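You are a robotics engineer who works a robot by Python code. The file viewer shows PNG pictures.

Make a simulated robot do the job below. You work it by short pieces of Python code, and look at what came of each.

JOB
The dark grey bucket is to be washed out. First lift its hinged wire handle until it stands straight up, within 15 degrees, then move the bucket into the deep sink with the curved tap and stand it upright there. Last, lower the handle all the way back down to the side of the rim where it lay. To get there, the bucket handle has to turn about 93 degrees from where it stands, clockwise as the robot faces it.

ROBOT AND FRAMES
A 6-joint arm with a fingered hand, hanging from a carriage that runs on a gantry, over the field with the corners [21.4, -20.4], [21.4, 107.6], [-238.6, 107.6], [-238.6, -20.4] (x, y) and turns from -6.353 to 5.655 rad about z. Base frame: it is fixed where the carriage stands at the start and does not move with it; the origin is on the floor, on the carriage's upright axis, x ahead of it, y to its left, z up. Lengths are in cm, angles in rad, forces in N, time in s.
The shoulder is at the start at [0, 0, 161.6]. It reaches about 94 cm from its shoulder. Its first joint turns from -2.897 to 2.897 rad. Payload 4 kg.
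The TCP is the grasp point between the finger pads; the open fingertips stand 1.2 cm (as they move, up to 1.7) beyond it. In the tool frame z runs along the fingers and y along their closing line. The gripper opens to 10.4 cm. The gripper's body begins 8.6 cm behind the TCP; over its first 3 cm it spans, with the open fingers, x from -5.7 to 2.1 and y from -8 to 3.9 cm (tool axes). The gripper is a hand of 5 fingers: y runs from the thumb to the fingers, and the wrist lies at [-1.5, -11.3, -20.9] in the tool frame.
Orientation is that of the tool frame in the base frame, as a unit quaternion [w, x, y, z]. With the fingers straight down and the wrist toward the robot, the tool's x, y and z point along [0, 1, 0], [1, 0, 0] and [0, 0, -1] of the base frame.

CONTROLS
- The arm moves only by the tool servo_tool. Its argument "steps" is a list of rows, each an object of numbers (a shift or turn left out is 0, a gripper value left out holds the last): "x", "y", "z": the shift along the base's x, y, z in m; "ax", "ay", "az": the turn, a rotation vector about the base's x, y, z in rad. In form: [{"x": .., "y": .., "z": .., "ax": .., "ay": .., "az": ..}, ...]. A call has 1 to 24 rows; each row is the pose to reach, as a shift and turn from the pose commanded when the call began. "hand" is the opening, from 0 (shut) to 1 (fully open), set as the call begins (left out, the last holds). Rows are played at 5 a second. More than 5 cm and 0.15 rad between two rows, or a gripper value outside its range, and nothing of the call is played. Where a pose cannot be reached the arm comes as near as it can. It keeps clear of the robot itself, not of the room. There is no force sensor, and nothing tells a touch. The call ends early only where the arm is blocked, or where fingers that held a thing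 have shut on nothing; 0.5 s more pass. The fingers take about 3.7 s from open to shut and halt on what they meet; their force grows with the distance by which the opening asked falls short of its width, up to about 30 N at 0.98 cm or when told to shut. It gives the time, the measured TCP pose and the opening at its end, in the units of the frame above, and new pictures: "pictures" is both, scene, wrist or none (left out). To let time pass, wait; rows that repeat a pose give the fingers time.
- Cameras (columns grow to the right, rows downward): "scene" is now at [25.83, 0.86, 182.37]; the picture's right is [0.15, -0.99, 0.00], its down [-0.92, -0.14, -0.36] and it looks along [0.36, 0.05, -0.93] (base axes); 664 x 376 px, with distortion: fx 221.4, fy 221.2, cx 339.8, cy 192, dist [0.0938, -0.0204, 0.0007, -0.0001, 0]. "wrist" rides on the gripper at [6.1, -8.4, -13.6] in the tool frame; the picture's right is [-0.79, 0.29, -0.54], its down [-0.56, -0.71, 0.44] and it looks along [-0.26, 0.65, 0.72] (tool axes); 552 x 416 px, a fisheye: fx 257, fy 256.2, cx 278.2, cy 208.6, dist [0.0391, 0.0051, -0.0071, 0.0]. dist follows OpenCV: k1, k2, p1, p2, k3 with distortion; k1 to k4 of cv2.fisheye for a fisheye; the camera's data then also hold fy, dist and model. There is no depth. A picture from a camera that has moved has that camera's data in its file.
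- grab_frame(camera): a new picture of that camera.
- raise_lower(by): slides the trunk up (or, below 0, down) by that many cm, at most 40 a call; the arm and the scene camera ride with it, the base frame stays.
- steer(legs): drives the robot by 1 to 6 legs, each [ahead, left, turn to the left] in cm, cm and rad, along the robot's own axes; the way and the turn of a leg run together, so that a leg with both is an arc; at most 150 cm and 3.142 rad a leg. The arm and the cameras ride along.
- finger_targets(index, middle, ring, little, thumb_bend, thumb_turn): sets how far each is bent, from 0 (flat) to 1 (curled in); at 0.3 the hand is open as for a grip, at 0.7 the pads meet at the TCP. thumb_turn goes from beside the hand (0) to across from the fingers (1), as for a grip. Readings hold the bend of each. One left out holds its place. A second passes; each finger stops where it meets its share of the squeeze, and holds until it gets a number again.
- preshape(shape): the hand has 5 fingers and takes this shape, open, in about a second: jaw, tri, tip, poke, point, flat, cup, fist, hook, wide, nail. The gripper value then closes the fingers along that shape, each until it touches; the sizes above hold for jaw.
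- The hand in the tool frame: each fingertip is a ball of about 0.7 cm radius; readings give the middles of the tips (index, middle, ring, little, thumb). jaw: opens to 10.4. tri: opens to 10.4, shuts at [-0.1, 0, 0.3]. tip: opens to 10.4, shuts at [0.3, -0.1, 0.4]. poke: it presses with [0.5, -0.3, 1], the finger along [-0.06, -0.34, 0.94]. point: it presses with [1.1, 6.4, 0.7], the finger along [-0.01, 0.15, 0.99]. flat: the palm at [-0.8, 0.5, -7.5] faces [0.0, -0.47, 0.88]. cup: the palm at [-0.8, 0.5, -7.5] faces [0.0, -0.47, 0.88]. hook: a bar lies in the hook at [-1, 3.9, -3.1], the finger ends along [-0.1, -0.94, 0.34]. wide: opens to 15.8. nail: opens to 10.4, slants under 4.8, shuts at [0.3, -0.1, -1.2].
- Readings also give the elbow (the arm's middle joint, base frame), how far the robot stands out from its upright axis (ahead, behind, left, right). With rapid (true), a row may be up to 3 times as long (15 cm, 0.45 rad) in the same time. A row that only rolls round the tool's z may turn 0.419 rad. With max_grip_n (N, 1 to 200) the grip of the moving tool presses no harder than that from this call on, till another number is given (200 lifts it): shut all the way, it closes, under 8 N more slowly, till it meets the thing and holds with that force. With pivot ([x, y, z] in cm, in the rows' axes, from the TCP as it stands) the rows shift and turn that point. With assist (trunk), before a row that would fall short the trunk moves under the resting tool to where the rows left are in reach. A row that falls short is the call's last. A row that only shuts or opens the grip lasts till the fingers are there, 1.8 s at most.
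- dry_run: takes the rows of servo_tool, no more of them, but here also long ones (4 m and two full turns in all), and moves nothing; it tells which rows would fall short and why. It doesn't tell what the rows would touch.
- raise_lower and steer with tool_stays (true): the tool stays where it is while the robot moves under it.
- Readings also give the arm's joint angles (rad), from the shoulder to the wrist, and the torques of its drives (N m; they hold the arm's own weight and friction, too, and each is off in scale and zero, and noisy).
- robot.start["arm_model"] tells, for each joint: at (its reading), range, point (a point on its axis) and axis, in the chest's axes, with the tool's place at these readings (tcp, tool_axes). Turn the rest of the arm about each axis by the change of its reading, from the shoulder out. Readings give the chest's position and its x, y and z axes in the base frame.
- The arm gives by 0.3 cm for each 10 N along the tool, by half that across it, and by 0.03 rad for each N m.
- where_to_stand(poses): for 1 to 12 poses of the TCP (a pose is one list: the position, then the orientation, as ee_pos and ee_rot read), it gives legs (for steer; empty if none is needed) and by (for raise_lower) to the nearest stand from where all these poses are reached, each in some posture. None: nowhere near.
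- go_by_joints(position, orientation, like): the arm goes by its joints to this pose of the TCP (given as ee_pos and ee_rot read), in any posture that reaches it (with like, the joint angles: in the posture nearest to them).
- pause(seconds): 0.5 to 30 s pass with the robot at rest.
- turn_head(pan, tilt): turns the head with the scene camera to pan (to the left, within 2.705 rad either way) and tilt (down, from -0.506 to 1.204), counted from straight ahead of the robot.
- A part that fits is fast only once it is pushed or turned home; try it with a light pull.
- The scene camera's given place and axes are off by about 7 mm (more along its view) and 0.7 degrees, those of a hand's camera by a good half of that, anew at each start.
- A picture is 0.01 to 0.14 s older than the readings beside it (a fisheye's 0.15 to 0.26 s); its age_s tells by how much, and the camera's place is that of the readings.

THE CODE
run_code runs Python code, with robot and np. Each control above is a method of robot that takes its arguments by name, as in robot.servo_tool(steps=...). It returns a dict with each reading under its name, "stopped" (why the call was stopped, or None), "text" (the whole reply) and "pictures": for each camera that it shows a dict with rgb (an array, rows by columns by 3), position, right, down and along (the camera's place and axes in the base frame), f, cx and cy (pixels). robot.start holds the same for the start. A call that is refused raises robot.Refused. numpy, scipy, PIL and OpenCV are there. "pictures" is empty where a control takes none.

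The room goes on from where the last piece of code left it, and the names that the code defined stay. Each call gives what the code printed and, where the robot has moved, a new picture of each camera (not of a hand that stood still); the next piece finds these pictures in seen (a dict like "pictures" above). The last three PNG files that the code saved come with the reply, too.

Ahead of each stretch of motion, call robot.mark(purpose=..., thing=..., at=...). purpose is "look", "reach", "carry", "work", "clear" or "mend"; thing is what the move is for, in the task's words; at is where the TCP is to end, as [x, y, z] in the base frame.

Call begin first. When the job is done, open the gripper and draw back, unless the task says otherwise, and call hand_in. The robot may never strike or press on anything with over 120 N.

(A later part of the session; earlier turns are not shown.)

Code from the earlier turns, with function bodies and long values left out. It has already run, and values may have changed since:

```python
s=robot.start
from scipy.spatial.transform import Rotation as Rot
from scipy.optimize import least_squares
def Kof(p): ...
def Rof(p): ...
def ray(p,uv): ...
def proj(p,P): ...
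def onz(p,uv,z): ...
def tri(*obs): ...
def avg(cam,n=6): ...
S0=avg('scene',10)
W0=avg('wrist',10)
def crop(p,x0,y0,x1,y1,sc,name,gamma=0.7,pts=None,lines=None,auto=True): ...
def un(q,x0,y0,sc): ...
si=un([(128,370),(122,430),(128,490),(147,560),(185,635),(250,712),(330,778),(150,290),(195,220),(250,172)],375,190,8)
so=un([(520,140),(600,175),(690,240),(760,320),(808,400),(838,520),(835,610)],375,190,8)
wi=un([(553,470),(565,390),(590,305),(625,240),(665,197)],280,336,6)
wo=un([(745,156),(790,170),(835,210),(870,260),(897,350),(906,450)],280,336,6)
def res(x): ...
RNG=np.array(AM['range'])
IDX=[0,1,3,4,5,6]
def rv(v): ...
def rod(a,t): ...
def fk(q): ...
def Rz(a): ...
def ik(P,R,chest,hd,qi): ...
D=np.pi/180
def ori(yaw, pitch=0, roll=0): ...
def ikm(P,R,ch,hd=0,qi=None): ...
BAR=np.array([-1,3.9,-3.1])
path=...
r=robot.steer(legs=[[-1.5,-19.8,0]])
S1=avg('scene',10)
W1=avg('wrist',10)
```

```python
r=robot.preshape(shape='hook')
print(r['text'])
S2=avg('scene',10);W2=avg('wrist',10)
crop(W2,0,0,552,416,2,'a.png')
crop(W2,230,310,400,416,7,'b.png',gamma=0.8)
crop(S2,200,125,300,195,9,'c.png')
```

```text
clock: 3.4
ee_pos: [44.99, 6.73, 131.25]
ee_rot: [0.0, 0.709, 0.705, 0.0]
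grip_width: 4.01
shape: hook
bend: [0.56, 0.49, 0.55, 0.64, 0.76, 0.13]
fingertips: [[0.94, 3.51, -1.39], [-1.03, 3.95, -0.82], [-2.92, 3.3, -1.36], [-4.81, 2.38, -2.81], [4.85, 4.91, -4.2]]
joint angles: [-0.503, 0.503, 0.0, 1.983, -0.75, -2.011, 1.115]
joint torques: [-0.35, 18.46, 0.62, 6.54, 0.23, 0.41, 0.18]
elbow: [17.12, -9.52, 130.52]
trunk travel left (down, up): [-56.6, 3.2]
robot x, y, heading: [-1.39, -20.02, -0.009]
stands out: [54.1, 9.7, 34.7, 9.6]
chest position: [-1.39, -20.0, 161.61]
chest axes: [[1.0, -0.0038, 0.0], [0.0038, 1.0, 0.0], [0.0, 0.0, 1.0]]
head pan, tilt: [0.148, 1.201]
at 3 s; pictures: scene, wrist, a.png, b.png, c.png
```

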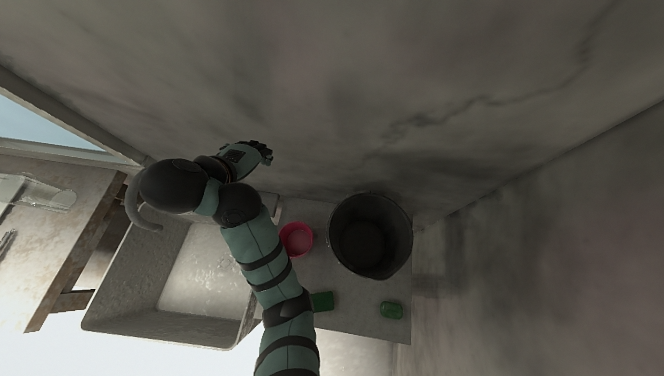

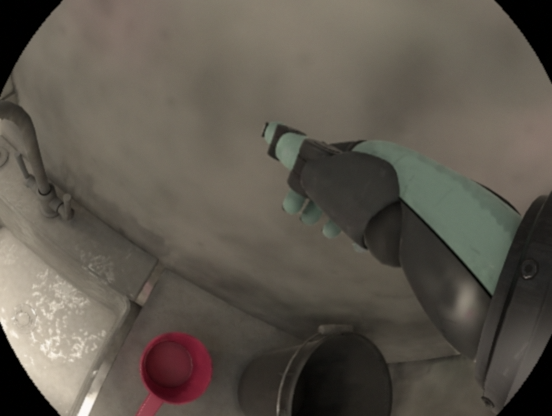

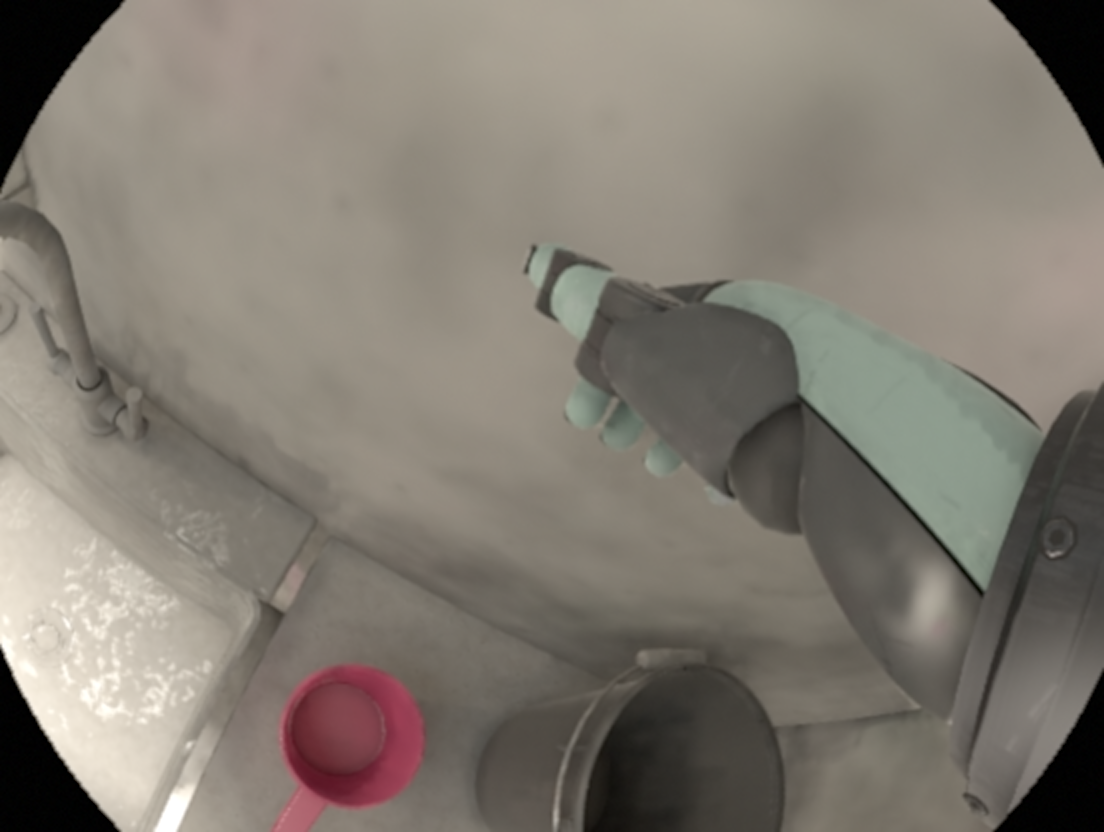

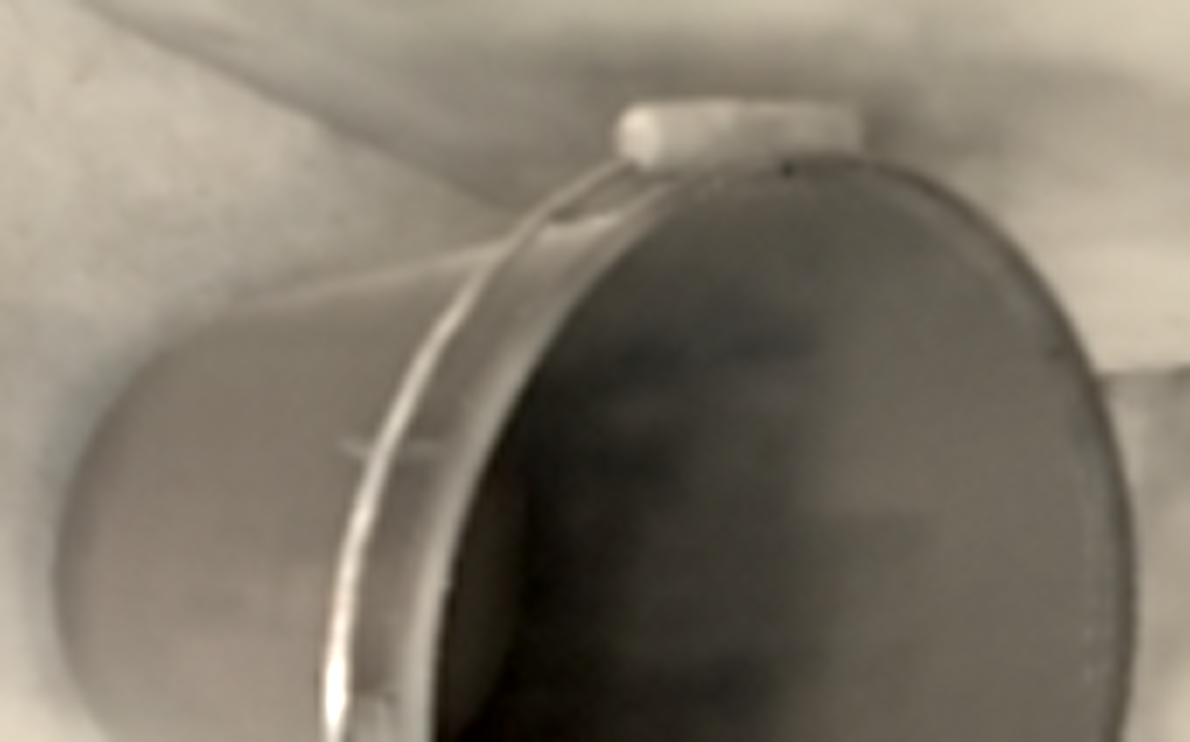

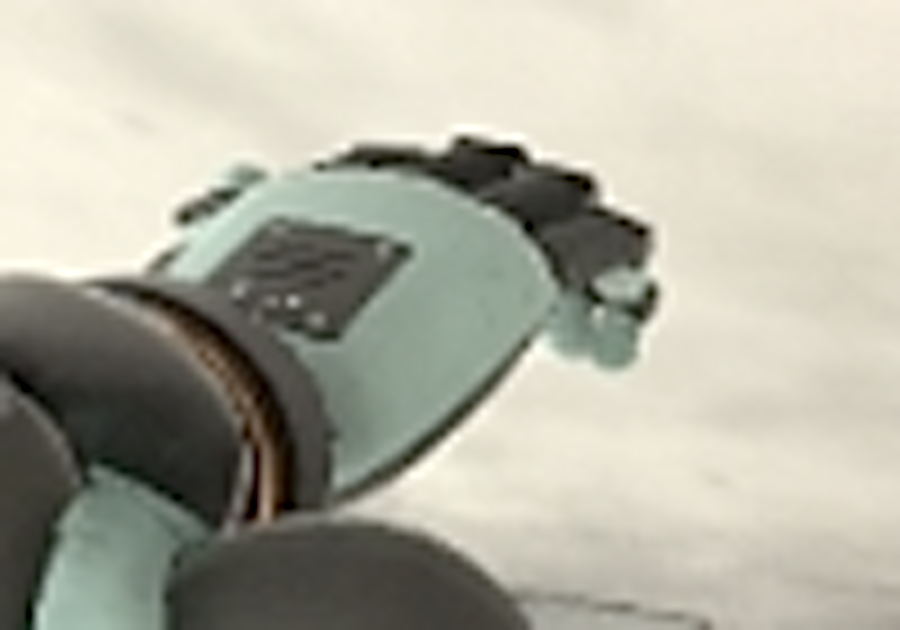

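```python
def Rq(q): return Rot.from_quat([q[1],q[2],q[3],q[0]]).as_matrix()
def pose(r): return np.array(r['ee_pos'],float),Rq(r['ee_rot'])
def tips(r):
    P,R=pose(r);return np.array(r['fingertips'])@R.T+P
r2=r
crop(W2,250,110,380,270,6,'a.png',pts=tips(r2))
crop(W0,220,165,360,375,5,'b.png',pts=tips(s))
crop(S2,200,125,300,195,9,'c.png',pts=tips(r2))
print(proj(W2,tips(r2)),proj(W0,tips(s)),proj(S2,tips(r2)))
for p,rr in((W0,s),(W2,r2)):
    P,R=pose(rr);print((p['position']-P)@R, R.T@Rof(p))
```

```text
[[292.145 204.619]
 [309.581 218.773]
 [331.281 236.045]
 [361.599 252.153]
 [275.361 134.426]] [[284.319 195.203]
 [304.265 210.238]
 [325.763 222.081]
 [359.258 231.824]
 [242.45  345.658]] [[247.902 160.666]
 [257.017 161.359]
 [263.005 163.609]
 [267.719 165.12 ]
 [228.747 147.483]]
[  6.129  -8.349 -13.65 ] [[-0.788 -0.559 -0.257]
 [ 0.288 -0.705  0.648]
 [-0.544  0.437  0.717]]
[  6.162  -8.525 -13.56 ] [[-0.788 -0.559 -0.258]
 [ 0.289 -0.706  0.647]
 [-0.544  0.435  0.717]]
at 3 s; pictures: a.png, b.png, c.png
```

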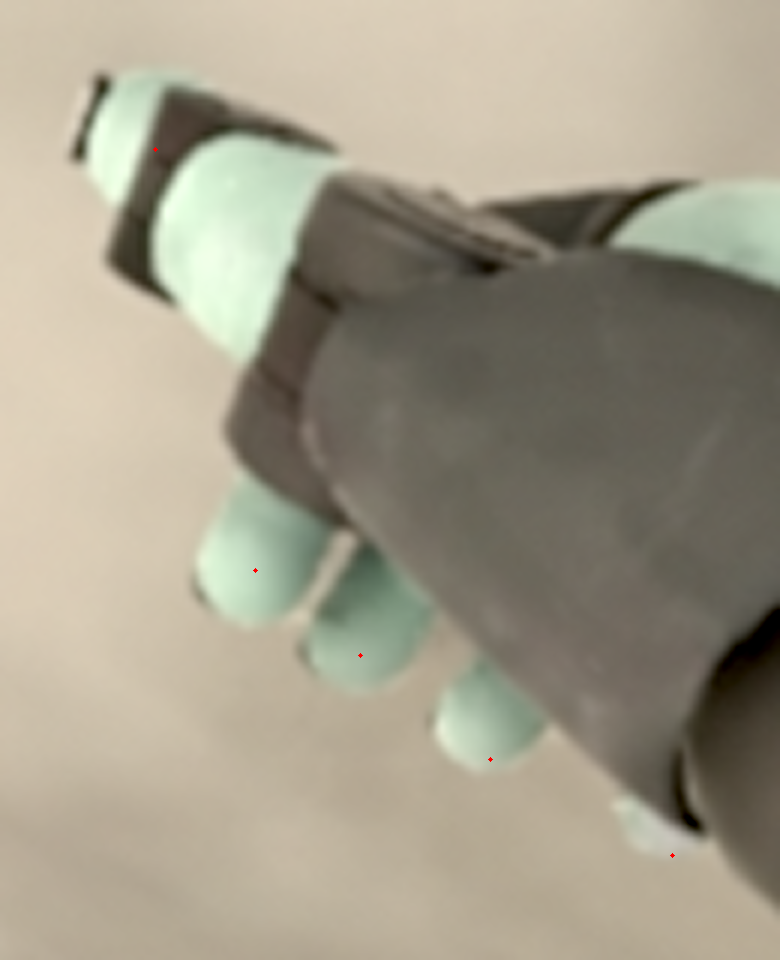

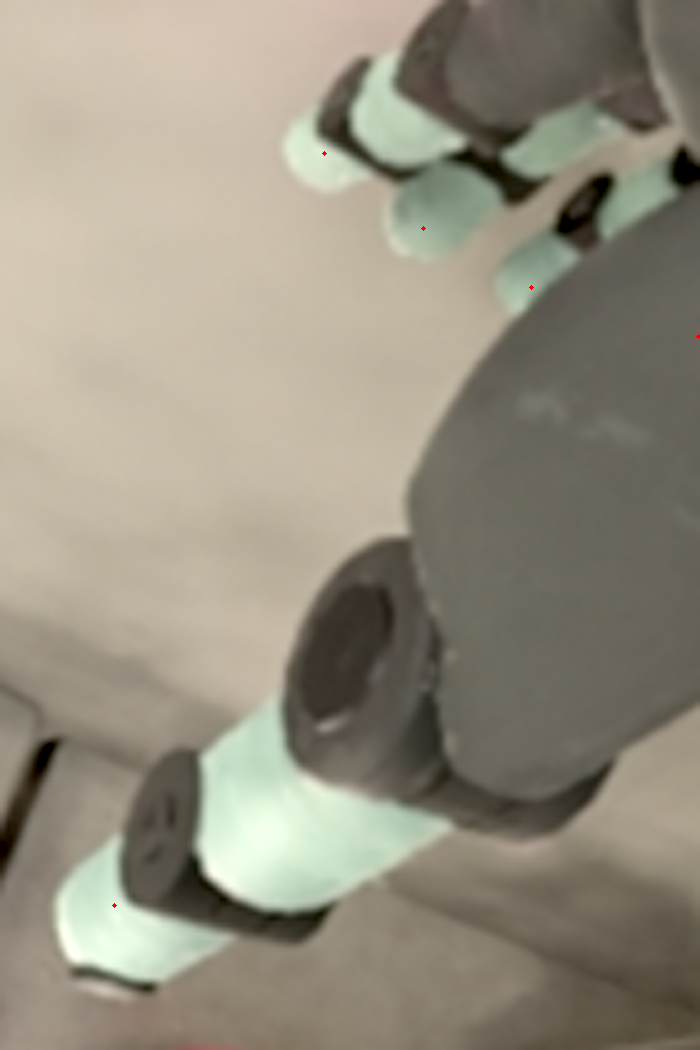

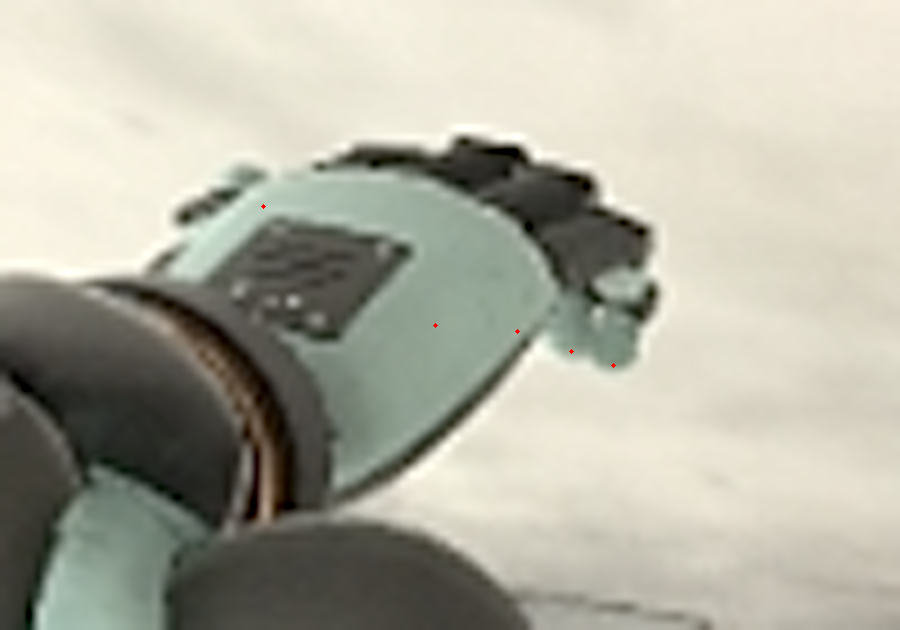

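```python
def corr(p,c):
    q=dict(p);R=Rof(p);q['position']=p['position']+R@c[:3];R2=R@rv(c[3:]*D)
    q['right'],q['down'],q['along']=R2.T;return q
V={'S0':S0,'W0':W0,'S1':S1,'W2':W2,'S2':S2}
u0=lambda q:un(q,375,190,8);w0=lambda q:un(q,280,336,6);u1=lambda q:un(q,320,182,9);w2=lambda q:un(q,230,310,7)
curves=[('ri','S0',si[:-1]),('ro','S0',so),('ri','W0',wi),('ro','W0',wo),
('ri','S1',u1([(82,440),(88,520),(115,605),(165,690),(240,770),(95,350)])),
('ro','S1',u1([(330,112),(420,96),(520,106),(620,148),(710,215),(790,330),(835,440)])),
('ri','W2',w2([(437,720),(442,620),(466,510),(510,400),(570,305),(640,230)])),
('ro','W2',w2([(830,154),(910,170),(1000,232),(1070,320),(1115,440),(1138,580),(1136,690)])),
('wire','W2',w2([(334,690),(345,600),(362,520),(385,450),(415,380),(455,315),(497,260),(545,212),(600,172)])),
('wire','W0',w0([(474,465),(485,400),(503,340),(530,280),(560,232)])),
('wire','S0',u0([(100,310),(125,258),(160,212),(200,178),(84,390)])),
('wire','S1',u1([(59,520),(60,440),(72,360)])),
]
ties={'c1':[('S0',un((806,133),120,170,4)),('W0',un((912,549),0,170,4)),('S1',un((835,137),70,160,4)),('W2',un((316,521),0,0,2))],
'gL':[('S0',u0((230,146))),('W0',w0((612,163))),('S1',u1((250,130))),('W2',w2((638,134)))],
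'gR':[('S0',u0((412,107))),('W0',w0((731,133))),('S1',u1((455,94))),('W2',w2((853,130)))],
'drain':[('W0',un((295,762),0,170,4)),('W2',un((47,636),0,0,2)),('S1',un((628,412),70,160,4))],
'tapbase':[('W0',un((466,328),0,170,4)),('W2',un((90,378),0,0,2))],
'taptip':[('W0',un((172,674),0,170,4)),('S1',un((362,273),70,160,4))],
'sinkFL':[('S0',un((70,672),120,170,4)),('S1',un((49,668),70,160,4))],
'floorFL':[('S0',un((308,595),120,170,4)),('S1',un((348,597),70,160,4))],
'counterFR':[('S0',(467.5,362.3)),('S1',un((821,689),0,0,2))],
}
known=[('W2',un((252,570),250,110,6),tips(r2)[0]),('W2',un((360,640),250,110,6),tips(r2)[1]),('W2',un((484,722),250,110,6),tips(r2)[2]),
('W0',un((324,152),220,165,5),tips(s)[0]),('W0',un((425,222),220,165,5),tips(s)[1]),('W0',un((115,920),220,165,5),tips(s)[4]),
('S2',un((612,343),200,125,9),tips(r2)[3]),('S2',un((575,333),200,125,9),tips(r2)[2])]
TT=np.linspace(0,2*np.pi,181)
def circ(c,r_): return np.c_[c[0]+r_*np.cos(TT),c[1]+r_*np.sin(TT),np.full(len(TT),c[2])]
def wirept(B,t,el):
    t=np.atleast_1d(t);u=np.array([np.cos(B['yaw']*D),np.sin(B['yaw']*D),0]);h=np.array([-u[1],u[0],0])
    d=u*np.cos(el*D)+np.array([0,0,np.sin(el*D)])
    return (np.array([B['cx'],B['cy'],B['zh']])+np.outer(B['b']*np.cos(t*D),d)+np.outer(B['a']*np.sin(t*D),h)).squeeze()
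def sleeve(B,sv,el):
    u=np.array([np.cos(B['yaw']*D),np.sin(B['yaw']*D),0]);h=np.array([-u[1],u[0],0]);d=u*np.cos(el*D)+np.array([0,0,np.sin(el*D)])
    return (np.array([B['cx'],B['cy'],B['zh']])+B['g']*d+np.outer(np.atleast_1d(sv),h)).squeeze()
def cdist(L,uv):
    a=L[:-1];d=L[1:]-a;out=[]
    for q in uv:
        t=np.clip(((q-a)*d).sum(1)/(d*d).sum(1),0,1);e=q-a-d*t[:,None];i=np.argmin((e*e).sum(1))
        out.append(np.sign(d[i,0]*e[i,1]-d[i,1]*e[i,0])*np.linalg.norm(e[i]))
    return out
names=['cx','cy','zr','ri','ro','zh','a','b','yaw','g','L']
def solveBA(x0=None,verbose=True):
    tn=[k for k in ties if k not in('gL','gR')]
    def unpack(x):
        B=dict(zip(names,x[:11]));cs,cw=x[11:17],x[17:23]
        C={k:corr(p,cs if k[0]=='S' else cw) for k,p in V.items()}
        o=23+3*len(tn)
        for i,k in enumerate(V): C[k]=corr(C[k],x[o+6*i:o+6*i+6])
        X=dict(zip(tn,x[23:o].reshape(-1,3)));X['gL'],X['gR']=sleeve(B,[B['L'],-B['L']],-3)
        return B,cs,cw,C,X
    def f(x):
        B,cs,cw,C,X=unpack(x);r=[]
        M={'ri':circ([B['cx'],B['cy'],B['zr']],B['ri']),'ro':circ([B['cx'],B['cy'],B['zr']],B['ro']),'wire':wirept(B,np.linspace(-100,100,101),-3)}
        for m,v,uv in curves: r+=list(np.array(cdist(proj(C[v],M[m]),uv))/0.6)
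        for k,ob in ties.items():
            for v,uv in ob: r+=list((proj(C[v],X[k])-uv)/0.7)
        for v,uv,P in known: r+=list((proj(C[v],P)-uv)/(3 if v[0]=='W' else 1))
        r+=list(cs/[.5,.5,.7,.5,.5,.5])+list(cw/[.3,.3,.4,.3,.3,.3])+list(x[23+3*len(tn):]/0.07)
        return np.array(r)
    x0=np.r_[39.8,-26.5,109.5,13.2,13.9,108,14.6,14.6,20,14.6,4,np.zeros(12),np.concatenate([tri(*[(V[v],uv) for v,uv in ties[k]])[0] for k in tn]),np.zeros(6*len(V))]
    o=least_squares(f,x0,loss='soft_l1');sd=np.sqrt(np.diag(np.linalg.inv(o.jac.T@o.jac)))
    B,cs,cw,C,X=unpack(o.x)
    print({k:(round(float(v),2),round(float(e),2)) for (k,v),e in zip(B.items(),sd)},'\n',cs,cw,'rms',np.sqrt(np.mean(o.fun**2)))
    for k in X:print(k,X[k])
    return B,cs,cw,C,X
B,cs,cw,C,X=solveBA()
def blines(B,el=-3): return [circ([B['cx'],B['cy'],B['zr']],B['ro']),wirept(B,np.linspace(-90,90,61),el),sleeve(B,[B['L'],-B['L']],el)]
crop(C['W2'],230,310,400,416,7,'a.png',lines=blines(B));crop(C['S1'],320,182,422,286,9,'b.png',lines=blines(B));crop(C['S0'],375,190,490,305,8,'c.png',lines=blines(B))
```

```text
{'cx': (39.65, 0.27), 'cy': (-27.14, 0.32), 'zr': (109.41, 0.34), 'ri': (13.58, 0.13), 'ro': (13.59, 0.15), 'zh': (107.66, 0.32), 'a': (14.82, 0.18), 'b': (14.71, 0.16), 'yaw': (20.45, 0.66), 'g': (14.53, 0.14), 'L': (4.3, 0.11)} 
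 [-0.048  0.189  0.025 -0.219  0.127 -0.202] [-0.124  0.084  0.008  0.103  0.459  0.35 ] rms 0.5788847251533734
c1 [55.939 13.876 85.266]
drain [23.766 42.197 53.693]
tapbase [51.22  41.633 94.034]
taptip [ 31.905  41.863 105.981]
sinkFL [-2.18  67.646 86.277]
floorFL [-0.574 66.09  55.511]
counterFR [  6.323 -48.411  82.298]
gL [ 51.744 -18.042 106.896]
gR [ 54.751 -26.108 106.896]
at 3 s; pictures: a.png, b.png, c.png
```

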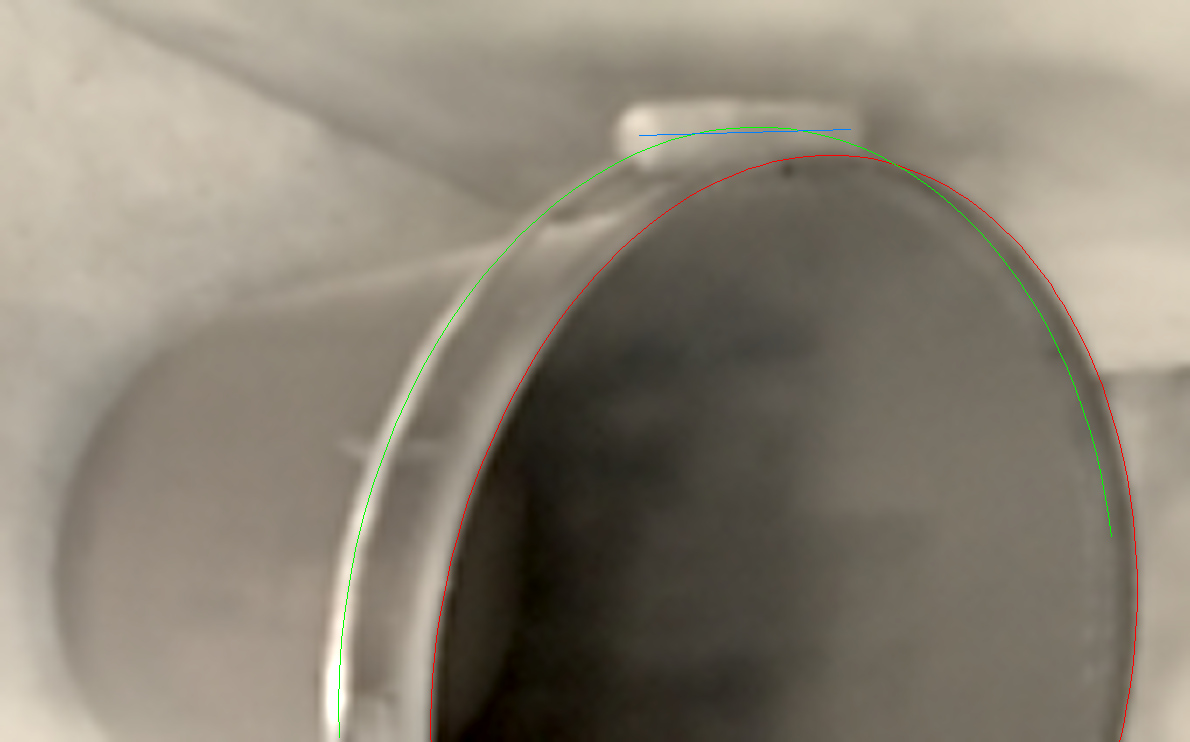

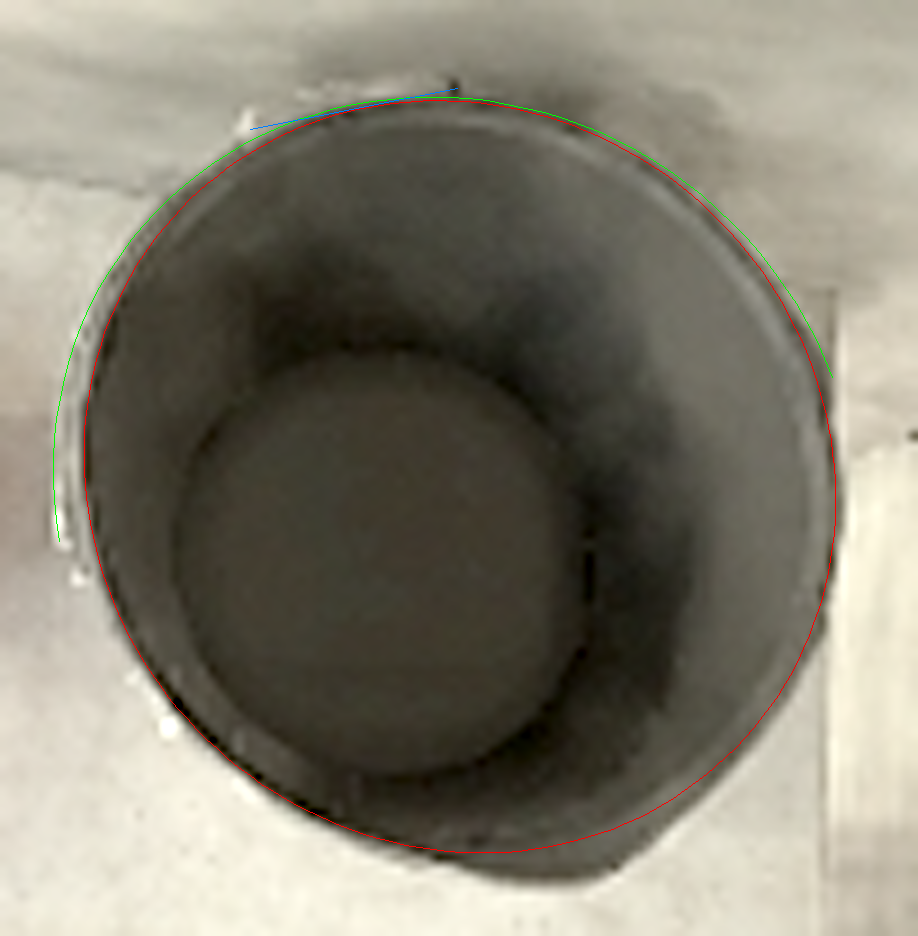

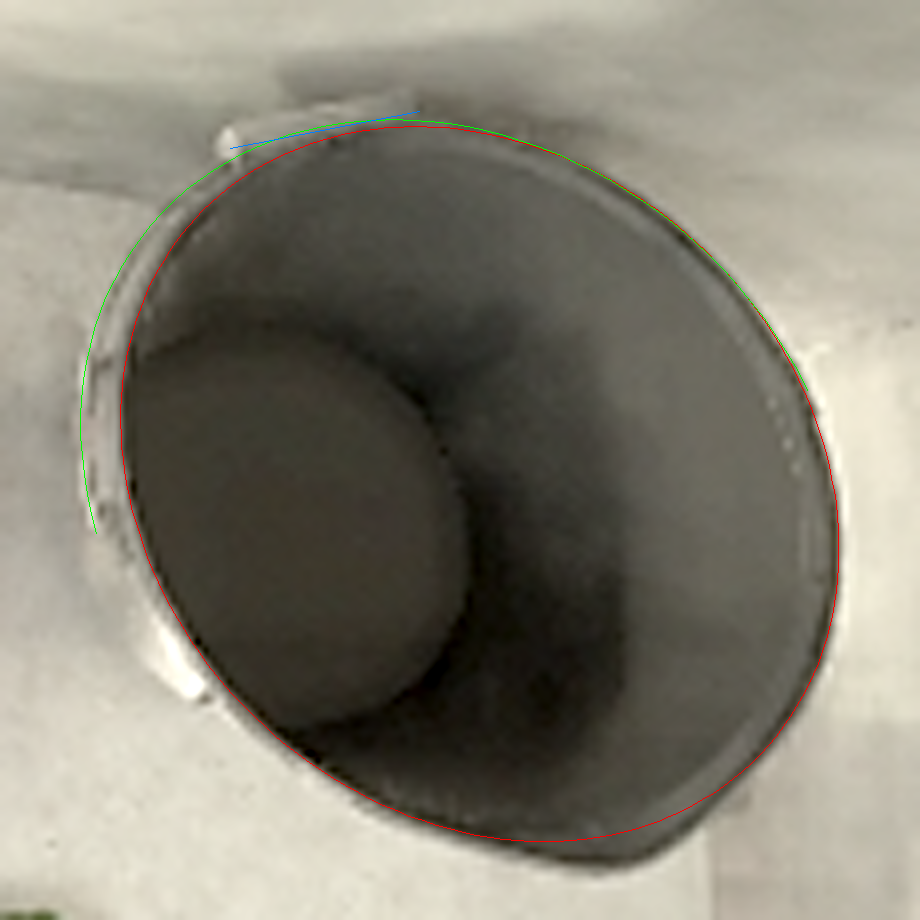

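```python
ch=np.array(r2['chest position']);hd=-0.0038
q=np.array(r2['joint angles']);p_,R_,pts,axs=fk(q);pts=pts@Rz(hd).T+ch;axs=axs@Rz(hd).T
print(Rz(hd)@p_+ch,pts)
def ring(c,a,r_):
    u=np.cross(a,[0.3,0.5,0.8]);u/=np.linalg.norm(u);v=np.cross(a,u);return c+r_*(np.outer(np.cos(TT),u)+np.outer(np.sin(TT),v))
crop(C['S2'],110,120,340,376,4,'a.png',lines=[pts[2:],ring(pts[4]-8*axs[4],axs[4],3.5),ring(pts[4]-3*axs[4],axs[4],3.5),ring(pts[3],axs[3],3.5),ring(pts[5],axs[5],3.5),[pts[4]-8*axs[4],pts[4]+3*axs[4]]])
HT=np.array([[0.94,3.51,-1.39],[-1.03,4.05,-0.85],[-2.92,3.6,-1.5],[-4.81,2.6,-2.9],[4.85,4.91,-4.2]])
KN=np.array([[1.3,6.3,-3.9],[-1,6.5,-3.5],[-3.2,6.3,-3.9],[-5.2,5.3,-4.8],[1.1,5.2,-2],[-1,5.7,-1.5],[-3.1,5.2,-2],[-5.1,4.2,-3.3],[-4.8,2.5,-7.5],[-1,3,-7.5],[-4.8,-1,-12]])
def wallx(P,R,pts,axs):
    return max(((KN@R.T+P)[:,0]+0.95).max(),0),max((pts[4]-8*axs[4])[0]+4,pts[4][0]+4,pts[5][0]+4,pts[3][0]+4.5)
def full(q,ch,hd):
    p_,R_,pts,axs=fk(q);Z=Rz(hd);return Z@p_+ch,Z@R_,pts@Z.T+ch,axs@Z.T
def polar(Ps): 
    Ps=np.array(Ps).reshape(-1,3);d=Ps[:,:2]-[B['cx'],B['cy']];return np.c_[np.hypot(*d.T),np.arctan2(d[:,1],d[:,0])/D,Ps[:,2]]
def cyl(r_,az,z): return np.array([B['cx']+r_*np.cos(az*D),B['cy']+r_*np.sin(az*D),z])
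FM=(HT[0]+HT[1])/2
for az,yaw,pit,rol in((61,63,37,0),(61,68,37,0),(61,68,33,0),(61,68,33,-3),(61,68,33,3),(61,68,37,5),(61,68,30,0)):
  for rr,z in((16.6,111),(14.7,105)):
    R=ori(yaw,pit,rol);P=cyl(rr,az,z)-R@FM
    q,e,_=ik(P,R,ch,hd,[-0.1,0.4,0,1.4,0,-1.8,-1]);f_=full(q,ch,hd)
    print(az,yaw,pit,rol,z,q[IDX],round(e,2),np.array(wallx(*f_)))
  print(polar(HT@R.T+P).T)
```

```text
[ 45.043   6.652 131.307] [[ -1.39  -20.    171.89 ]
 [ -1.39  -20.    161.61 ]
 [ 17.402  -9.75  130.481]
 [ 33.173  -1.153 147.693]
 [ 33.685   5.193 152.226]
 [ 37.896   5.174 146.637]]
61 63 37 0 111 [-0.133  0.424  1.479 -0.    -1.903 -0.97 ] 0.0 [54.795 52.925]
61 63 37 0 105 [-0.103  0.37   1.378 -0.    -1.748 -1.   ] 0.0 [53.875 52.004]
[[ 14.646  14.82   15.159  15.732  17.989]
 [ 64.847  57.199  50.086  43.397  77.099]
 [105.378 104.622 105.412 107.132 106.78 ]]
61 68 37 0 111 [-0.135  0.426  1.476 -0.    -1.902 -1.055] 0.0 [54.71  52.991]
61 68 37 0 105 [-0.105  0.372  1.375 -0.001 -1.747 -1.085] 0.0 [53.789 52.071]
[[ 14.56   14.904  15.399  16.113  17.622]
 [ 64.825  57.264  50.36   43.99   78.144]
 [105.378 104.622 105.412 107.132 106.78 ]]
61 68 33 0 111 [-0.136  0.407  1.506  0.198 -1.884 -1.242] 0.0 [54.654 52.778]
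61 68 33 0 105 [-0.135  0.363  1.388  0.393 -1.729 -1.443] 0.0 [53.732 53.44 ]
[[ 14.533  14.93   15.372  15.977  17.493]
 [ 64.819  57.283  50.328  43.773  78.219]
 [105.373 104.627 105.417 107.136 106.968]]
61 68 33 -3 111 [-0.138  0.381  1.546  0.143 -1.859 -1.218] 0.0 [54.521 51.84 ]
61 68 33 -3 105 [-0.133  0.332  1.436  0.311 -1.703 -1.395] 0.01 [53.601 51.865]
[[ 14.504  14.96   15.443  16.06   17.382]
 [ 64.863  57.255  50.504  44.294  78.803]
 [105.33  104.67  105.542 107.343 106.749]]
61 68 33 3 111 [-0.133  0.433  1.463  0.25  -1.907 -1.265] 0.0 [54.77  54.144]
61 68 33 3 105 [-0.134  0.395  1.337  0.464 -1.754 -1.484] 0.01 [53.847 54.934]
[[ 14.562  14.9    15.298  15.889  17.599]
 [ 64.764  57.321  50.177  43.285  77.602]
 [105.416 104.584 105.29  106.924 107.179]]
61 68 37 5 111 [-0.132  0.466  1.407  0.101 -1.934 -1.101] 0.0 [54.885 54.541]
61 68 37 5 105 [-0.112  0.417  1.299  0.165 -1.78  -1.189] 0.01 [53.962 54.057]
[[ 14.612  14.849  15.262  15.939  17.82 ]
 [ 64.729  57.331  50.108  43.169  77.094]
 [105.446 104.554 105.211 106.795 107.111]]
61 68 30 0 111 [-0.138  0.398  1.519  0.361 -1.875 -1.396] 0.0 [54.608 53.491]
61 68 30 0 105 [-0.161  0.386  1.357  0.763 -1.722 -1.784] 0.0 [53.687 55.407]
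[[ 14.514  14.949  15.351  15.876  17.388]
 [ 64.815  57.297  50.303  43.607  78.281]
 [105.369 104.631 105.419 107.132 107.102]]
at 3 s; pictures: a.png
```

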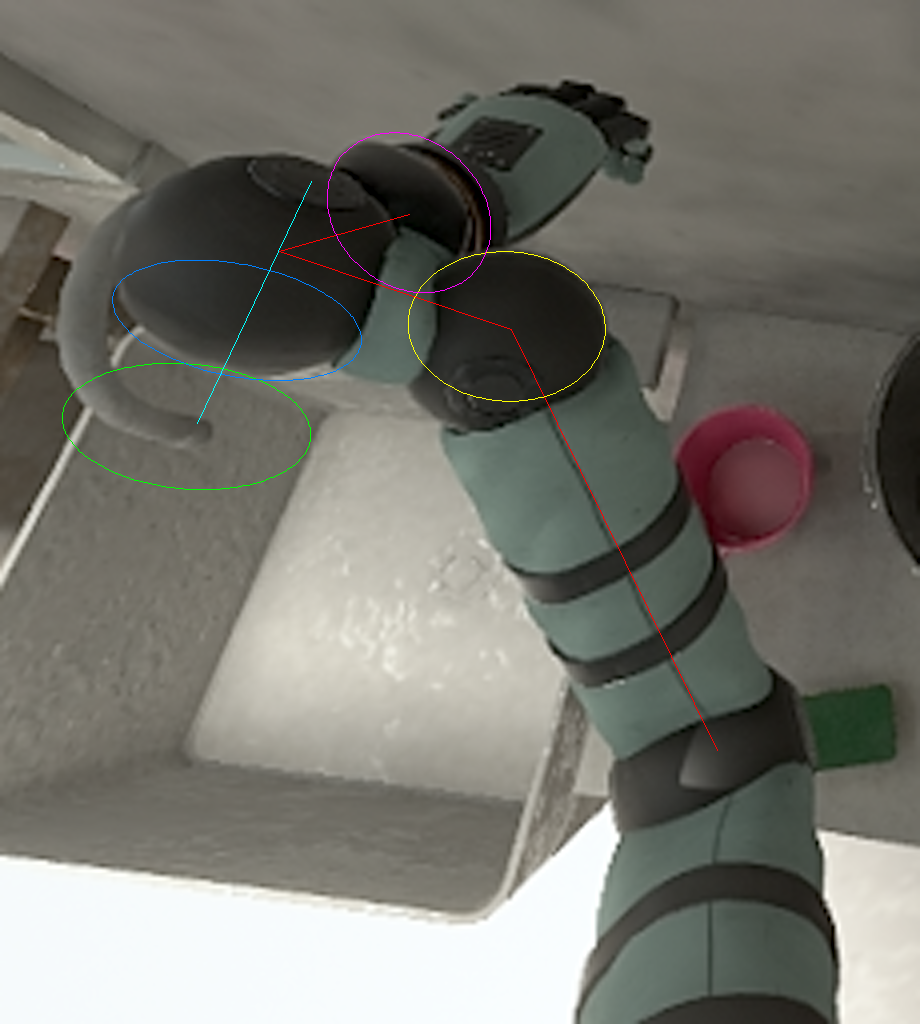

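```python
CMD=[np.array([44.96,6.76,131.26]),pose(r2)[1]]
last=r2
def rows(poses):
    out=[]
    for P,R in poses:
        d=(P-CMD[0])/100;a=Rot.from_matrix(R@CMD[1].T).as_rotvec()
        out.append(dict(zip(['x','y','z','ax','ay','az'],map(float,np.r_[d,a]))))
    return out
def check(poses,pr=True):
    q=np.array(last['joint angles']);ch=np.array(last['chest position']);hd=np.arctan2(last['chest axes'][0][1],last['chest axes'][0][0]);Pp,Rp=CMD
    for P,R in poses:
        q,e,_=ik(P,R,ch,hd,q);f_=full(q,ch,hd)
        if pr:print(P,q[IDX],'e%.2f'%e,'step %.1f %.3f'%(np.linalg.norm(P-Pp),Rot.from_matrix(R@Rp.T).magnitude()),'xmax %.1f %.1f'%((KN@R.T+P)[:,0].max()+.95,f_[2][3:,0].max()+4))
        Pp,Rp=P,R
def go(poses,**kw):
    global last
    r=robot.servo_tool(steps=rows(poses),**kw);last=r
    P,R=pose(r);eP=P-poses[-1][0];eR=Rot.from_matrix(R@poses[-1][1].T).as_rotvec()
    print('stopped',r['stopped'],'err',eP,eR,'\n q',r['joint angles'],'tq',r['joint torques'],'\n grip',r['grip_width'],r['bend'],r['fingertips'],'chest',r['chest position'])
    if r['stopped']: print(r['text']);CMD[:]=[P,R]
    else: CMD[:]=[poses[-1][0].copy(),poses[-1][1].copy()]
    return r
def ease(n): t=np.arange(1,n+1)/n;return 0.35*t+0.65*(3*t**2-2*t**3)
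RH=ori(68,34,-1);AZ=63
Pg=cyl(16.6,AZ,111.5)-RH@FM
qa,_,_=ik(CMD[0],CMD[1],ch,hd,r2['joint angles']);qb,e,_=ik(Pg,RH,ch,hd,[-0.1,0.4,0,1.4,0,-1.8,-1])
poses=[]
for t in ease(14):
    q=qa+(qb-qa)*t;q[5]+=0.04*np.sin(np.pi*t)
    poses.append(full(q,ch,hd)[:2])
poses[-1]=(Pg,RH)
check(poses)
print(robot.dry_run(steps=rows(poses))['text'])
```

```text
[ 45.18    6.251 130.614] [-0.493  0.499  1.967 -0.724 -1.999  1.043] e0.00 step 0.9 0.052 xmax 52.7 42.4
[ 45.441   5.293 129.619] [-0.475  0.493  1.945 -0.679 -1.987  0.925] e0.00 step 1.4 0.078 xmax 53.2 43.3
[ 45.768   4.023 128.376] [-0.451  0.486  1.916 -0.621 -1.973  0.774] e0.00 step 1.8 0.097 xmax 53.8 44.4
[ 46.137   2.46  126.945] [-0.423  0.478  1.882 -0.554 -1.956  0.597] e0.00 step 2.2 0.111 xmax 54.4 45.6
[ 46.512   0.63  125.375] [-0.391  0.468  1.844 -0.479 -1.94   0.401] e0.00 step 2.4 0.120 xmax 55.0 46.9
[ 46.843  -1.428 123.708] [-0.358  0.458  1.804 -0.399 -1.926  0.191] e0.00 step 2.7 0.125 xmax 55.7 48.1
[ 47.079  -3.65  121.987] [-0.324  0.448  1.763 -0.317 -1.914 -0.025] e0.00 step 2.8 0.126 xmax 56.2 49.3
[ 47.179  -5.946 120.256] [-0.289  0.437  1.722 -0.235 -1.906 -0.241] e0.00 step 2.9 0.124 xmax 56.4 50.2
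[ 47.123  -8.212 118.568] [-0.256  0.427  1.682 -0.155 -1.901 -0.45 ] e0.00 step 2.8 0.119 xmax 56.3 50.9
[ 46.928 -10.34  116.976] [-0.225  0.418  1.644 -0.08  -1.899 -0.647] e0.00 step 2.7 0.110 xmax 56.0 51.4
[ 46.633 -12.235 115.536] [-0.197  0.409  1.611 -0.013 -1.899 -0.824] e0.00 step 2.4 0.098 xmax 55.6 51.7
[ 46.297 -13.819 114.303] [-0.173  0.402  1.582  0.045 -1.899 -0.975] e0.00 step 2.0 0.083 xmax 55.0 51.9
[ 45.983 -15.034 113.335] [-0.154  0.396  1.559  0.09  -1.9   -1.093] e0.00 step 1.6 0.064 xmax 54.5 51.9
[ 45.752 -15.831 112.685] [-0.142  0.393  1.544  0.119 -1.901 -1.171] e0.00 step 1.1 0.043 xmax 54.1 51.9
would fall short: row 11, 12, 13, 14 (row 11: the arm would meet the robot's body; short by 0.9 cm and 0.035 rad; no clear posture reaches the last pose from here; it does with the tool turned by [-0.244, 0.087, 0.0] rad about the base axes; with assist the robot looks for a place from which the rows are in reach)
fingertips at the last pose, as now bent (base frame): [[46.2, -12.0, 111.9], [48.0, -12.6, 111.1], [49.7, -13.6, 112.1], [51.5, -14.2, 113.7], [43.5, -8.0, 113.4]]
at 3 s; pictures: scene, wrist
```

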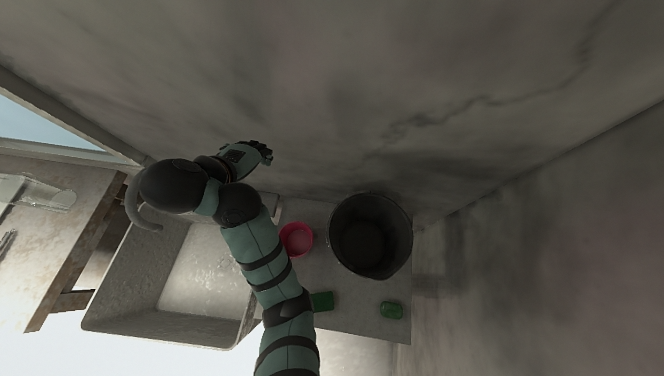

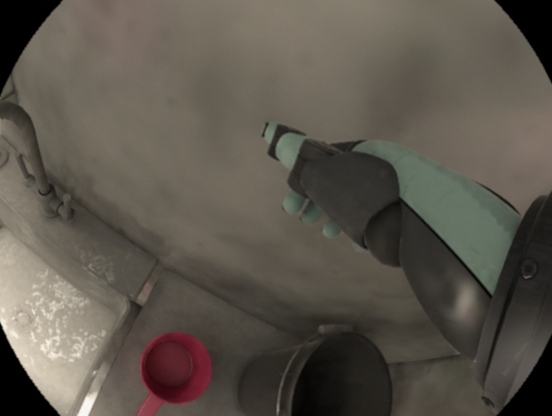

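```python
import time
CAM=np.array([6.1,-8.4,-13.6])
def segd(p,a,b):
    t=np.clip((p-a)@(b-a)/((b-a)@(b-a)),0,1);return np.linalg.norm(p-a-t*(b-a))
def camd(q):
    P,R,pts,axs=fk(q);c=P+R@CAM;return segd(c,pts[2],pts[3]),segd(c,pts[3]-2*axs[3],pts[3]+2*axs[3])
def okq(qb):
    qb=np.array(qb,float);qm=qb.copy();qm[5]=-1.0;q1=qa.copy();q1[5]=-1.9
    ps=[full(qb,ch,hd)[:2]]
    t=robot.dry_run(steps=rows(ps))['text'].split('\n')[0]
    return t
t0=time.time()
for q4,q5,q6 in((0,-1.9,-1.1),(0,-1.8,-1.1),(0,-1.7,-1.1),(0,-1.62,-1.1),(0,-1.5,-1.1),(0,-1.4,-1.1),(0,-1.9,-.6),(0.6,-1.75,-1.6),(1.0,-1.75,-2),(1.0,-1.9,-2),(-.5,-1.75,-.5)):
    q=[-0.14,0.39,0,1.5,q4,q5,q6];print(q4,q5,q6,np.array(camd(q)),okq(q)[:230])
print(time.time()-t0)
```

```text
0 -1.9 -1.1 [5.22  3.719] would fall short: row 1 (row 1: the arm would meet the robot's body; short by 8.4 cm and 0.384 rad; no clear posture reaches the last pose from here; it does with the tool turned by [-0.244, 0.087, 0.0] rad about the base axes; wi
0 -1.8 -1.1 [6.045 4.261] would fall short: row 1 (row 1: the arm would meet the robot's body; short by 6.8 cm and 0.314 rad; no clear posture reaches the last pose from here; it does with the tool turned by [-0.244, 0.087, -0.017] rad about the base axes;
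0 -1.7 -1.1 [6.813 4.915] would fall short: row 1 (row 1: the arm would meet the robot's body; short by 4.0 cm and 0.175 rad; no clear posture reaches the last pose from here; it does with the tool turned by [-0.244, 0.087, -0.052] rad about the base axes;
0 -1.62 -1.1 [7.42  5.488] every row is in reach
0 -1.5 -1.1 [8.337 6.396] every row is in reach
0 -1.4 -1.1 [9.098 7.175] would fall short: row 1 (row 1: the arm can't take that pose from this posture; short by 10.1 cm and 0.419 rad; another posture of the arm reaches the last pose; with assist the robot looks for a place from which the rows are in r
0 -1.9 -0.6 [7.362 6.09 ] every row is in reach
0.6 -1.75 -1.6 [6.536 4.834] would fall short: row 1 (row 1: the arm would meet the robot's body; short by 9.4 cm and 0.349 rad; no clear posture reaches the last pose from here; it does with the tool turned by [-0.244, 0.105, -0.017] rad about the base axes;
1.0 -1.75 -2 [7.616 6.713] would fall short: row 1 (row 1: the arm would meet the robot's body; short by 11.3 cm and 0.401 rad; another posture of the arm reaches the last pose; with assist the robot looks for a place from which the rows are in reach)
1.0 -1.9 -2 [6.33  6.002] would fall short: row 1 (row 1: the arm would meet the robot's body; short by 12.9 cm and 0.524 rad; no clear posture reaches the last pose from here; it does with the tool turned by [-0.087, -0.227, 0.087] rad about the base axes
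-0.5 -1.75 -0.5 [8.701 7.36 ] every row is in reach
1.5714843273162842
at 3 s; pictures: scene, wrist
```

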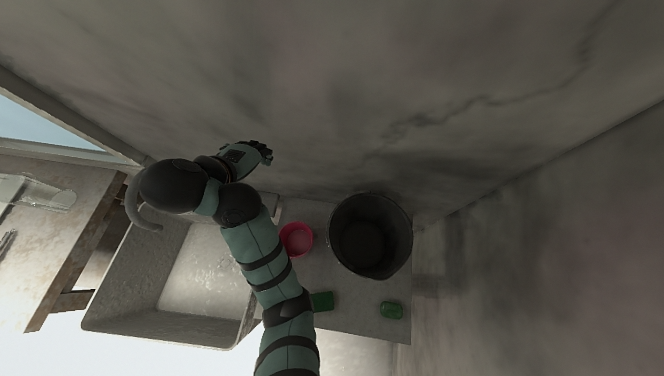

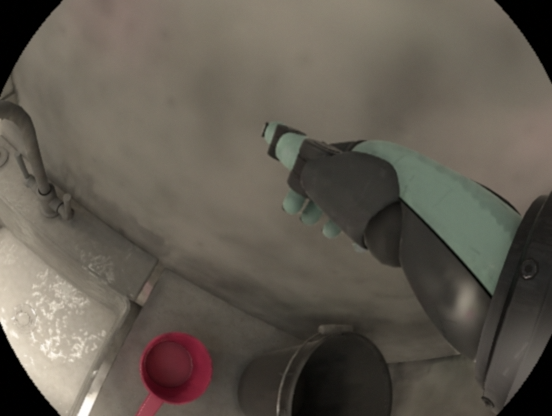

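```python
def ypr(R):
    o=least_squares(lambda x:(ori(*x)-R).ravel(),[30,20,0]);return o.x
def solveq(Pt,pt,yaw,q4,xz,qi,ch_=None,hd_=None):
    ch_=ch if ch_ is None else ch_;hd_=hd if hd_ is None else hd_
    def f(x):
        q=np.zeros(7);q[IDX]=x;P,R,_,_=full(q,ch_,hd_)
        return np.r_[P+R@pt-Pt,((np.arctan2(R[1,0],R[0,0])/D-90-yaw+180)%360-180)*0.3,(q[4]-q4)*20,(R[2,0]-np.sin(xz*D))*20]
    o=least_squares(f,np.array(qi)[IDX]);q=np.zeros(7);q[IDX]=o.x;return q
for q4,xz in((-0.6,0),(-0.6,-3),(-0.8,-3),(-0.45,-3)):
  for rr,z in((16.6,111.5),(14.7,105),(14.5,110.5)):
    q=solveq(cyl(rr,AZ,z),FM,65,q4,xz,[-0.1,0.4,0,1.4,-.6,-1.8,-.5]);f_=full(q,ch,hd)
    print(q4,xz,z,q[IDX],ypr(f_[1]),np.array(camd(q)),'xmax %.1f %.1f'%((KN@f_[1].T+f_[0])[:,0].max()+.95,f_[2][3:,0].max()+4))
    if z==105:print(polar(HT@f_[1].T+f_[0]).T)
```

```text
-0.6 0 111.5 [-0.183  0.58   1.205 -0.6   -2.052 -0.385] [65.    55.666 -0.   ] [7.254 6.785] xmax 55.1 55.8
-0.6 0 105 [-0.089  0.456  1.239 -0.6   -1.816 -0.458] [65.    46.083 -0.   ] [8.417 7.278] xmax 53.5 53.2
[[ 14.706  14.76   15.222  16.048  18.228]
 [ 66.839  59.175  52.14   45.798  78.91 ]
 [105.382 104.618 105.393 107.085 106.322]]
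-0.6 0 110.5 [-0.146  0.528  1.267 -0.6   -2.043 -0.422] [65.    54.847 -0.   ] [7.064 6.605] xmax 54.1 54.7
-0.6 -3 111.5 [-0.176  0.526  1.313 -0.6   -2.026 -0.389] [61.099 52.391 -4.92 ] [7.402 6.84 ] xmax 54.4 54.1
-0.6 -3 105 [-0.078  0.4    1.336 -0.6   -1.775 -0.467] [62.219 42.795 -4.09 ] [8.64  7.418] xmax 53.4 51.5
[[ 14.685  14.783  15.194  15.898  18.169]
 [ 66.914  59.112  52.212  46.056  79.188]
 [105.329 104.671 105.551 107.354 106.23 ]]
-0.6 -3 110.5 [-0.138  0.476  1.368 -0.6   -2.011 -0.427] [61.211 51.583 -4.831] [7.246 6.673] xmax 53.4 53.0
-0.8 -3 111.5 [-0.206  0.626  1.103 -0.8   -2.091 -0.15 ] [59.586 60.95  -6.188] [8.189 7.935] xmax 55.0 55.7
-0.8 -3 105 [-0.081  0.453  1.248 -0.8   -1.808 -0.264] [61.85  46.36  -4.349] [9.354 8.435] xmax 53.4 52.1
[[ 14.709  14.76   15.219  16.022  18.251]
 [ 66.911  59.102  52.231  46.203  79.091]
 [105.33  104.67  105.542 107.328 106.045]]
-0.8 -3 110.5 [-0.171  0.568  1.179 -0.8   -2.084 -0.189] [59.774 60.083 -6.023] [7.958 7.751] xmax 54.0 54.6
-0.45 -3 111.5 [-0.159  0.471  1.416 -0.45  -1.979 -0.553] [61.789 46.903 -4.393] [6.892 6.065] xmax 54.3 53.1
-0.45 -3 105 [-0.081  0.369  1.383 -0.45  -1.755 -0.613] [62.436 40.489 -3.946] [8.11  6.698] xmax 53.4 51.2
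[[ 14.67   14.799  15.179  15.817  18.11 ]
 [ 66.916  59.118  52.2    45.958  79.255]
 [105.329 104.671 105.556 107.366 106.347]]
-0.45 -3 110.5 [-0.121  0.426  1.46  -0.45  -1.964 -0.589] [61.849 46.362 -4.349] [6.769 5.907] xmax 53.3 52.0
at 3 s; pictures: none, as the robot has not moved
```

```python
qi=[-0.1,0.4,0,1.4,-.6,-1.8,-.5]
for rr,z in((16.8,110.5),(16.5,105),(14.8,105),(14.8,110.5)):
    q=solveq(cyl(rr,AZ,z),FM,65,-0.55,-7,qi);f_=full(q,ch,hd)
    print(z,q[IDX],ypr(f_[1]),np.array(camd(q)),'xmax %.1f %.1f'%((KN@f_[1].T+f_[0])[:,0].max()+.95,f_[2][3:,0].max()+4))
    if rr<15:print(polar(HT@f_[1].T+f_[0]).T)
qb=solveq(cyl(16.8,AZ,110.5),FM,65,-0.55,-7,qi)
Fa=CMD[0]+CMD[1]@FM;Fb=cyl(16.8,AZ,110.5)
def bez(ps,t):
    ps=[np.array(p,float) for p in ps]
    while len(ps)>1: ps=[a+(b-a)*t for a,b in zip(ps[:-1],ps[1:])]
    return ps[0]
def fixpos(q,Pt,pt,ch_=None,hd_=None):
    ch_=ch if ch_ is None else ch_;hd_=hd if hd_ is None else hd_
    def f(x):
        qq=q.copy();qq[[0,1,3]]=x;P,R,_,_=full(qq,ch_,hd_);return P+R@pt-Pt
    qq=q.copy();qq[[0,1,3]]=least_squares(f,q[[0,1,3]]).x;return qq
poses=[]
for t in ease(13):
    q=qa+(qb-qa)*t;q[5]+=0.05*np.sin(np.pi*t)
    q=fixpos(q,bez([Fa,[45.5,-9.5,121],Fb],t),FM)
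    poses.append(full(q,ch,hd)[:2])
check(poses)
print(robot.dry_run(steps=rows(poses))['text'])
ext=[full(solveq(cyl(rr,AZ,z),FM,65,-0.55,-7,qi),ch,hd)[:2] for rr,z in((16.6,108),(16.5,105),(14.8,105),(14.8,108),(14.8,110.5))]
print(robot.dry_run(steps=rows(poses+ext))['text'])
```

```text
110.5 [-0.149  0.422  1.472 -0.55  -1.91  -0.459] [58.194 43.983 -9.751] [7.815 6.855] xmax 54.2 51.5
105 [-0.085  0.34   1.43  -0.55  -1.675 -0.509] [59.827 36.292 -8.697] [9.116 7.706] xmax 53.9 50.4
105 [-0.061  0.317  1.463 -0.55  -1.695 -0.534] [59.668 37.121 -8.792] [8.866 7.461] xmax 53.2 49.7
[[ 14.75   14.921  15.245  15.747  18.142]
 [ 66.971  59.075  52.422  46.539  79.545]
 [105.256 104.744 105.758 107.695 106.149]]
110.5 [-0.121  0.393  1.517 -0.55  -1.931 -0.49 ] [58.013 44.733 -9.878] [7.484 6.598] xmax 53.3 50.7
[[ 14.801  14.87   15.299  16.019  18.335]
 [ 66.966  59.053  52.459  46.845  79.237]
 [110.759 110.241 111.243 113.157 111.264]]
[ 44.719   5.416 130.411] [-0.484  0.471  2.006 -0.746 -1.998  1.062] e0.00 step 1.6 0.038 xmax 52.2 41.7
[ 44.379   3.454 129.164] [-0.453  0.432  2.03  -0.735 -1.983  0.972] e0.00 step 2.3 0.061 xmax 51.9 41.6
[ 44.002   1.076 127.613] [-0.414  0.389  2.048 -0.72  -1.966  0.855] e0.00 step 2.9 0.081 xmax 51.7 41.5
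[ 43.647  -1.518 125.857] [-0.37   0.347  2.055 -0.702 -1.947  0.72 ] e0.00 step 3.2 0.097 xmax 51.6 41.7
[ 43.367  -4.143 123.986] [-0.325  0.313  2.046 -0.683 -1.929  0.57 ] e0.00 step 3.2 0.112 xmax 51.5 42.1
[ 43.212  -6.644 122.081] [-0.282  0.289  2.018 -0.662 -1.914  0.412] e0.00 step 3.1 0.124 xmax 51.6 42.7
[ 43.214  -8.9   120.206] [-0.243  0.279  1.971 -0.641 -1.904  0.251] e0.00 step 2.9 0.133 xmax 51.8 43.6
[ 43.388 -10.827 118.416] [-0.211  0.282  1.906 -0.621 -1.9    0.092] e0.00 step 2.6 0.138 xmax 52.3 44.8
[ 43.724 -12.383 116.755] [-0.187  0.298  1.825 -0.602 -1.899 -0.057] e0.00 step 2.3 0.140 xmax 52.8 46.2
[ 44.183 -13.564 115.266] [-0.17   0.325  1.734 -0.584 -1.901 -0.193] e0.00 step 2.0 0.135 xmax 53.3 47.7
[ 44.699 -14.394 113.992] [-0.159  0.358  1.637 -0.569 -1.905 -0.309] e0.00 step 1.6 0.124 xmax 53.7 49.2
[ 45.19  -14.927 112.991] [-0.152  0.393  1.544 -0.557 -1.908 -0.4  ] e0.00 step 1.2 0.104 xmax 54.0 50.5
[ 45.559 -15.22  112.325] [-0.149  0.422  1.472 -0.55  -1.91  -0.46 ] e0.00 step 0.8 0.074 xmax 54.2 51.5
every row is in reach
fingertips at the last pose, as now bent (base frame): [[46.3, -11.7, 110.8], [48.1, -12.6, 110.3], [49.7, -13.4, 111.4], [51.4, -13.8, 113.3], [43.9, -7.3, 111.3]]
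every row is in reach
fingertips at the last pose, as now bent (base frame): [[45.4, -13.5, 110.8], [47.2, -14.4, 110.3], [48.8, -15.2, 111.4], [50.5, -15.6, 113.2], [43.0, -9.1, 111.3]]
at 3 s; pictures: scene, wrist
```

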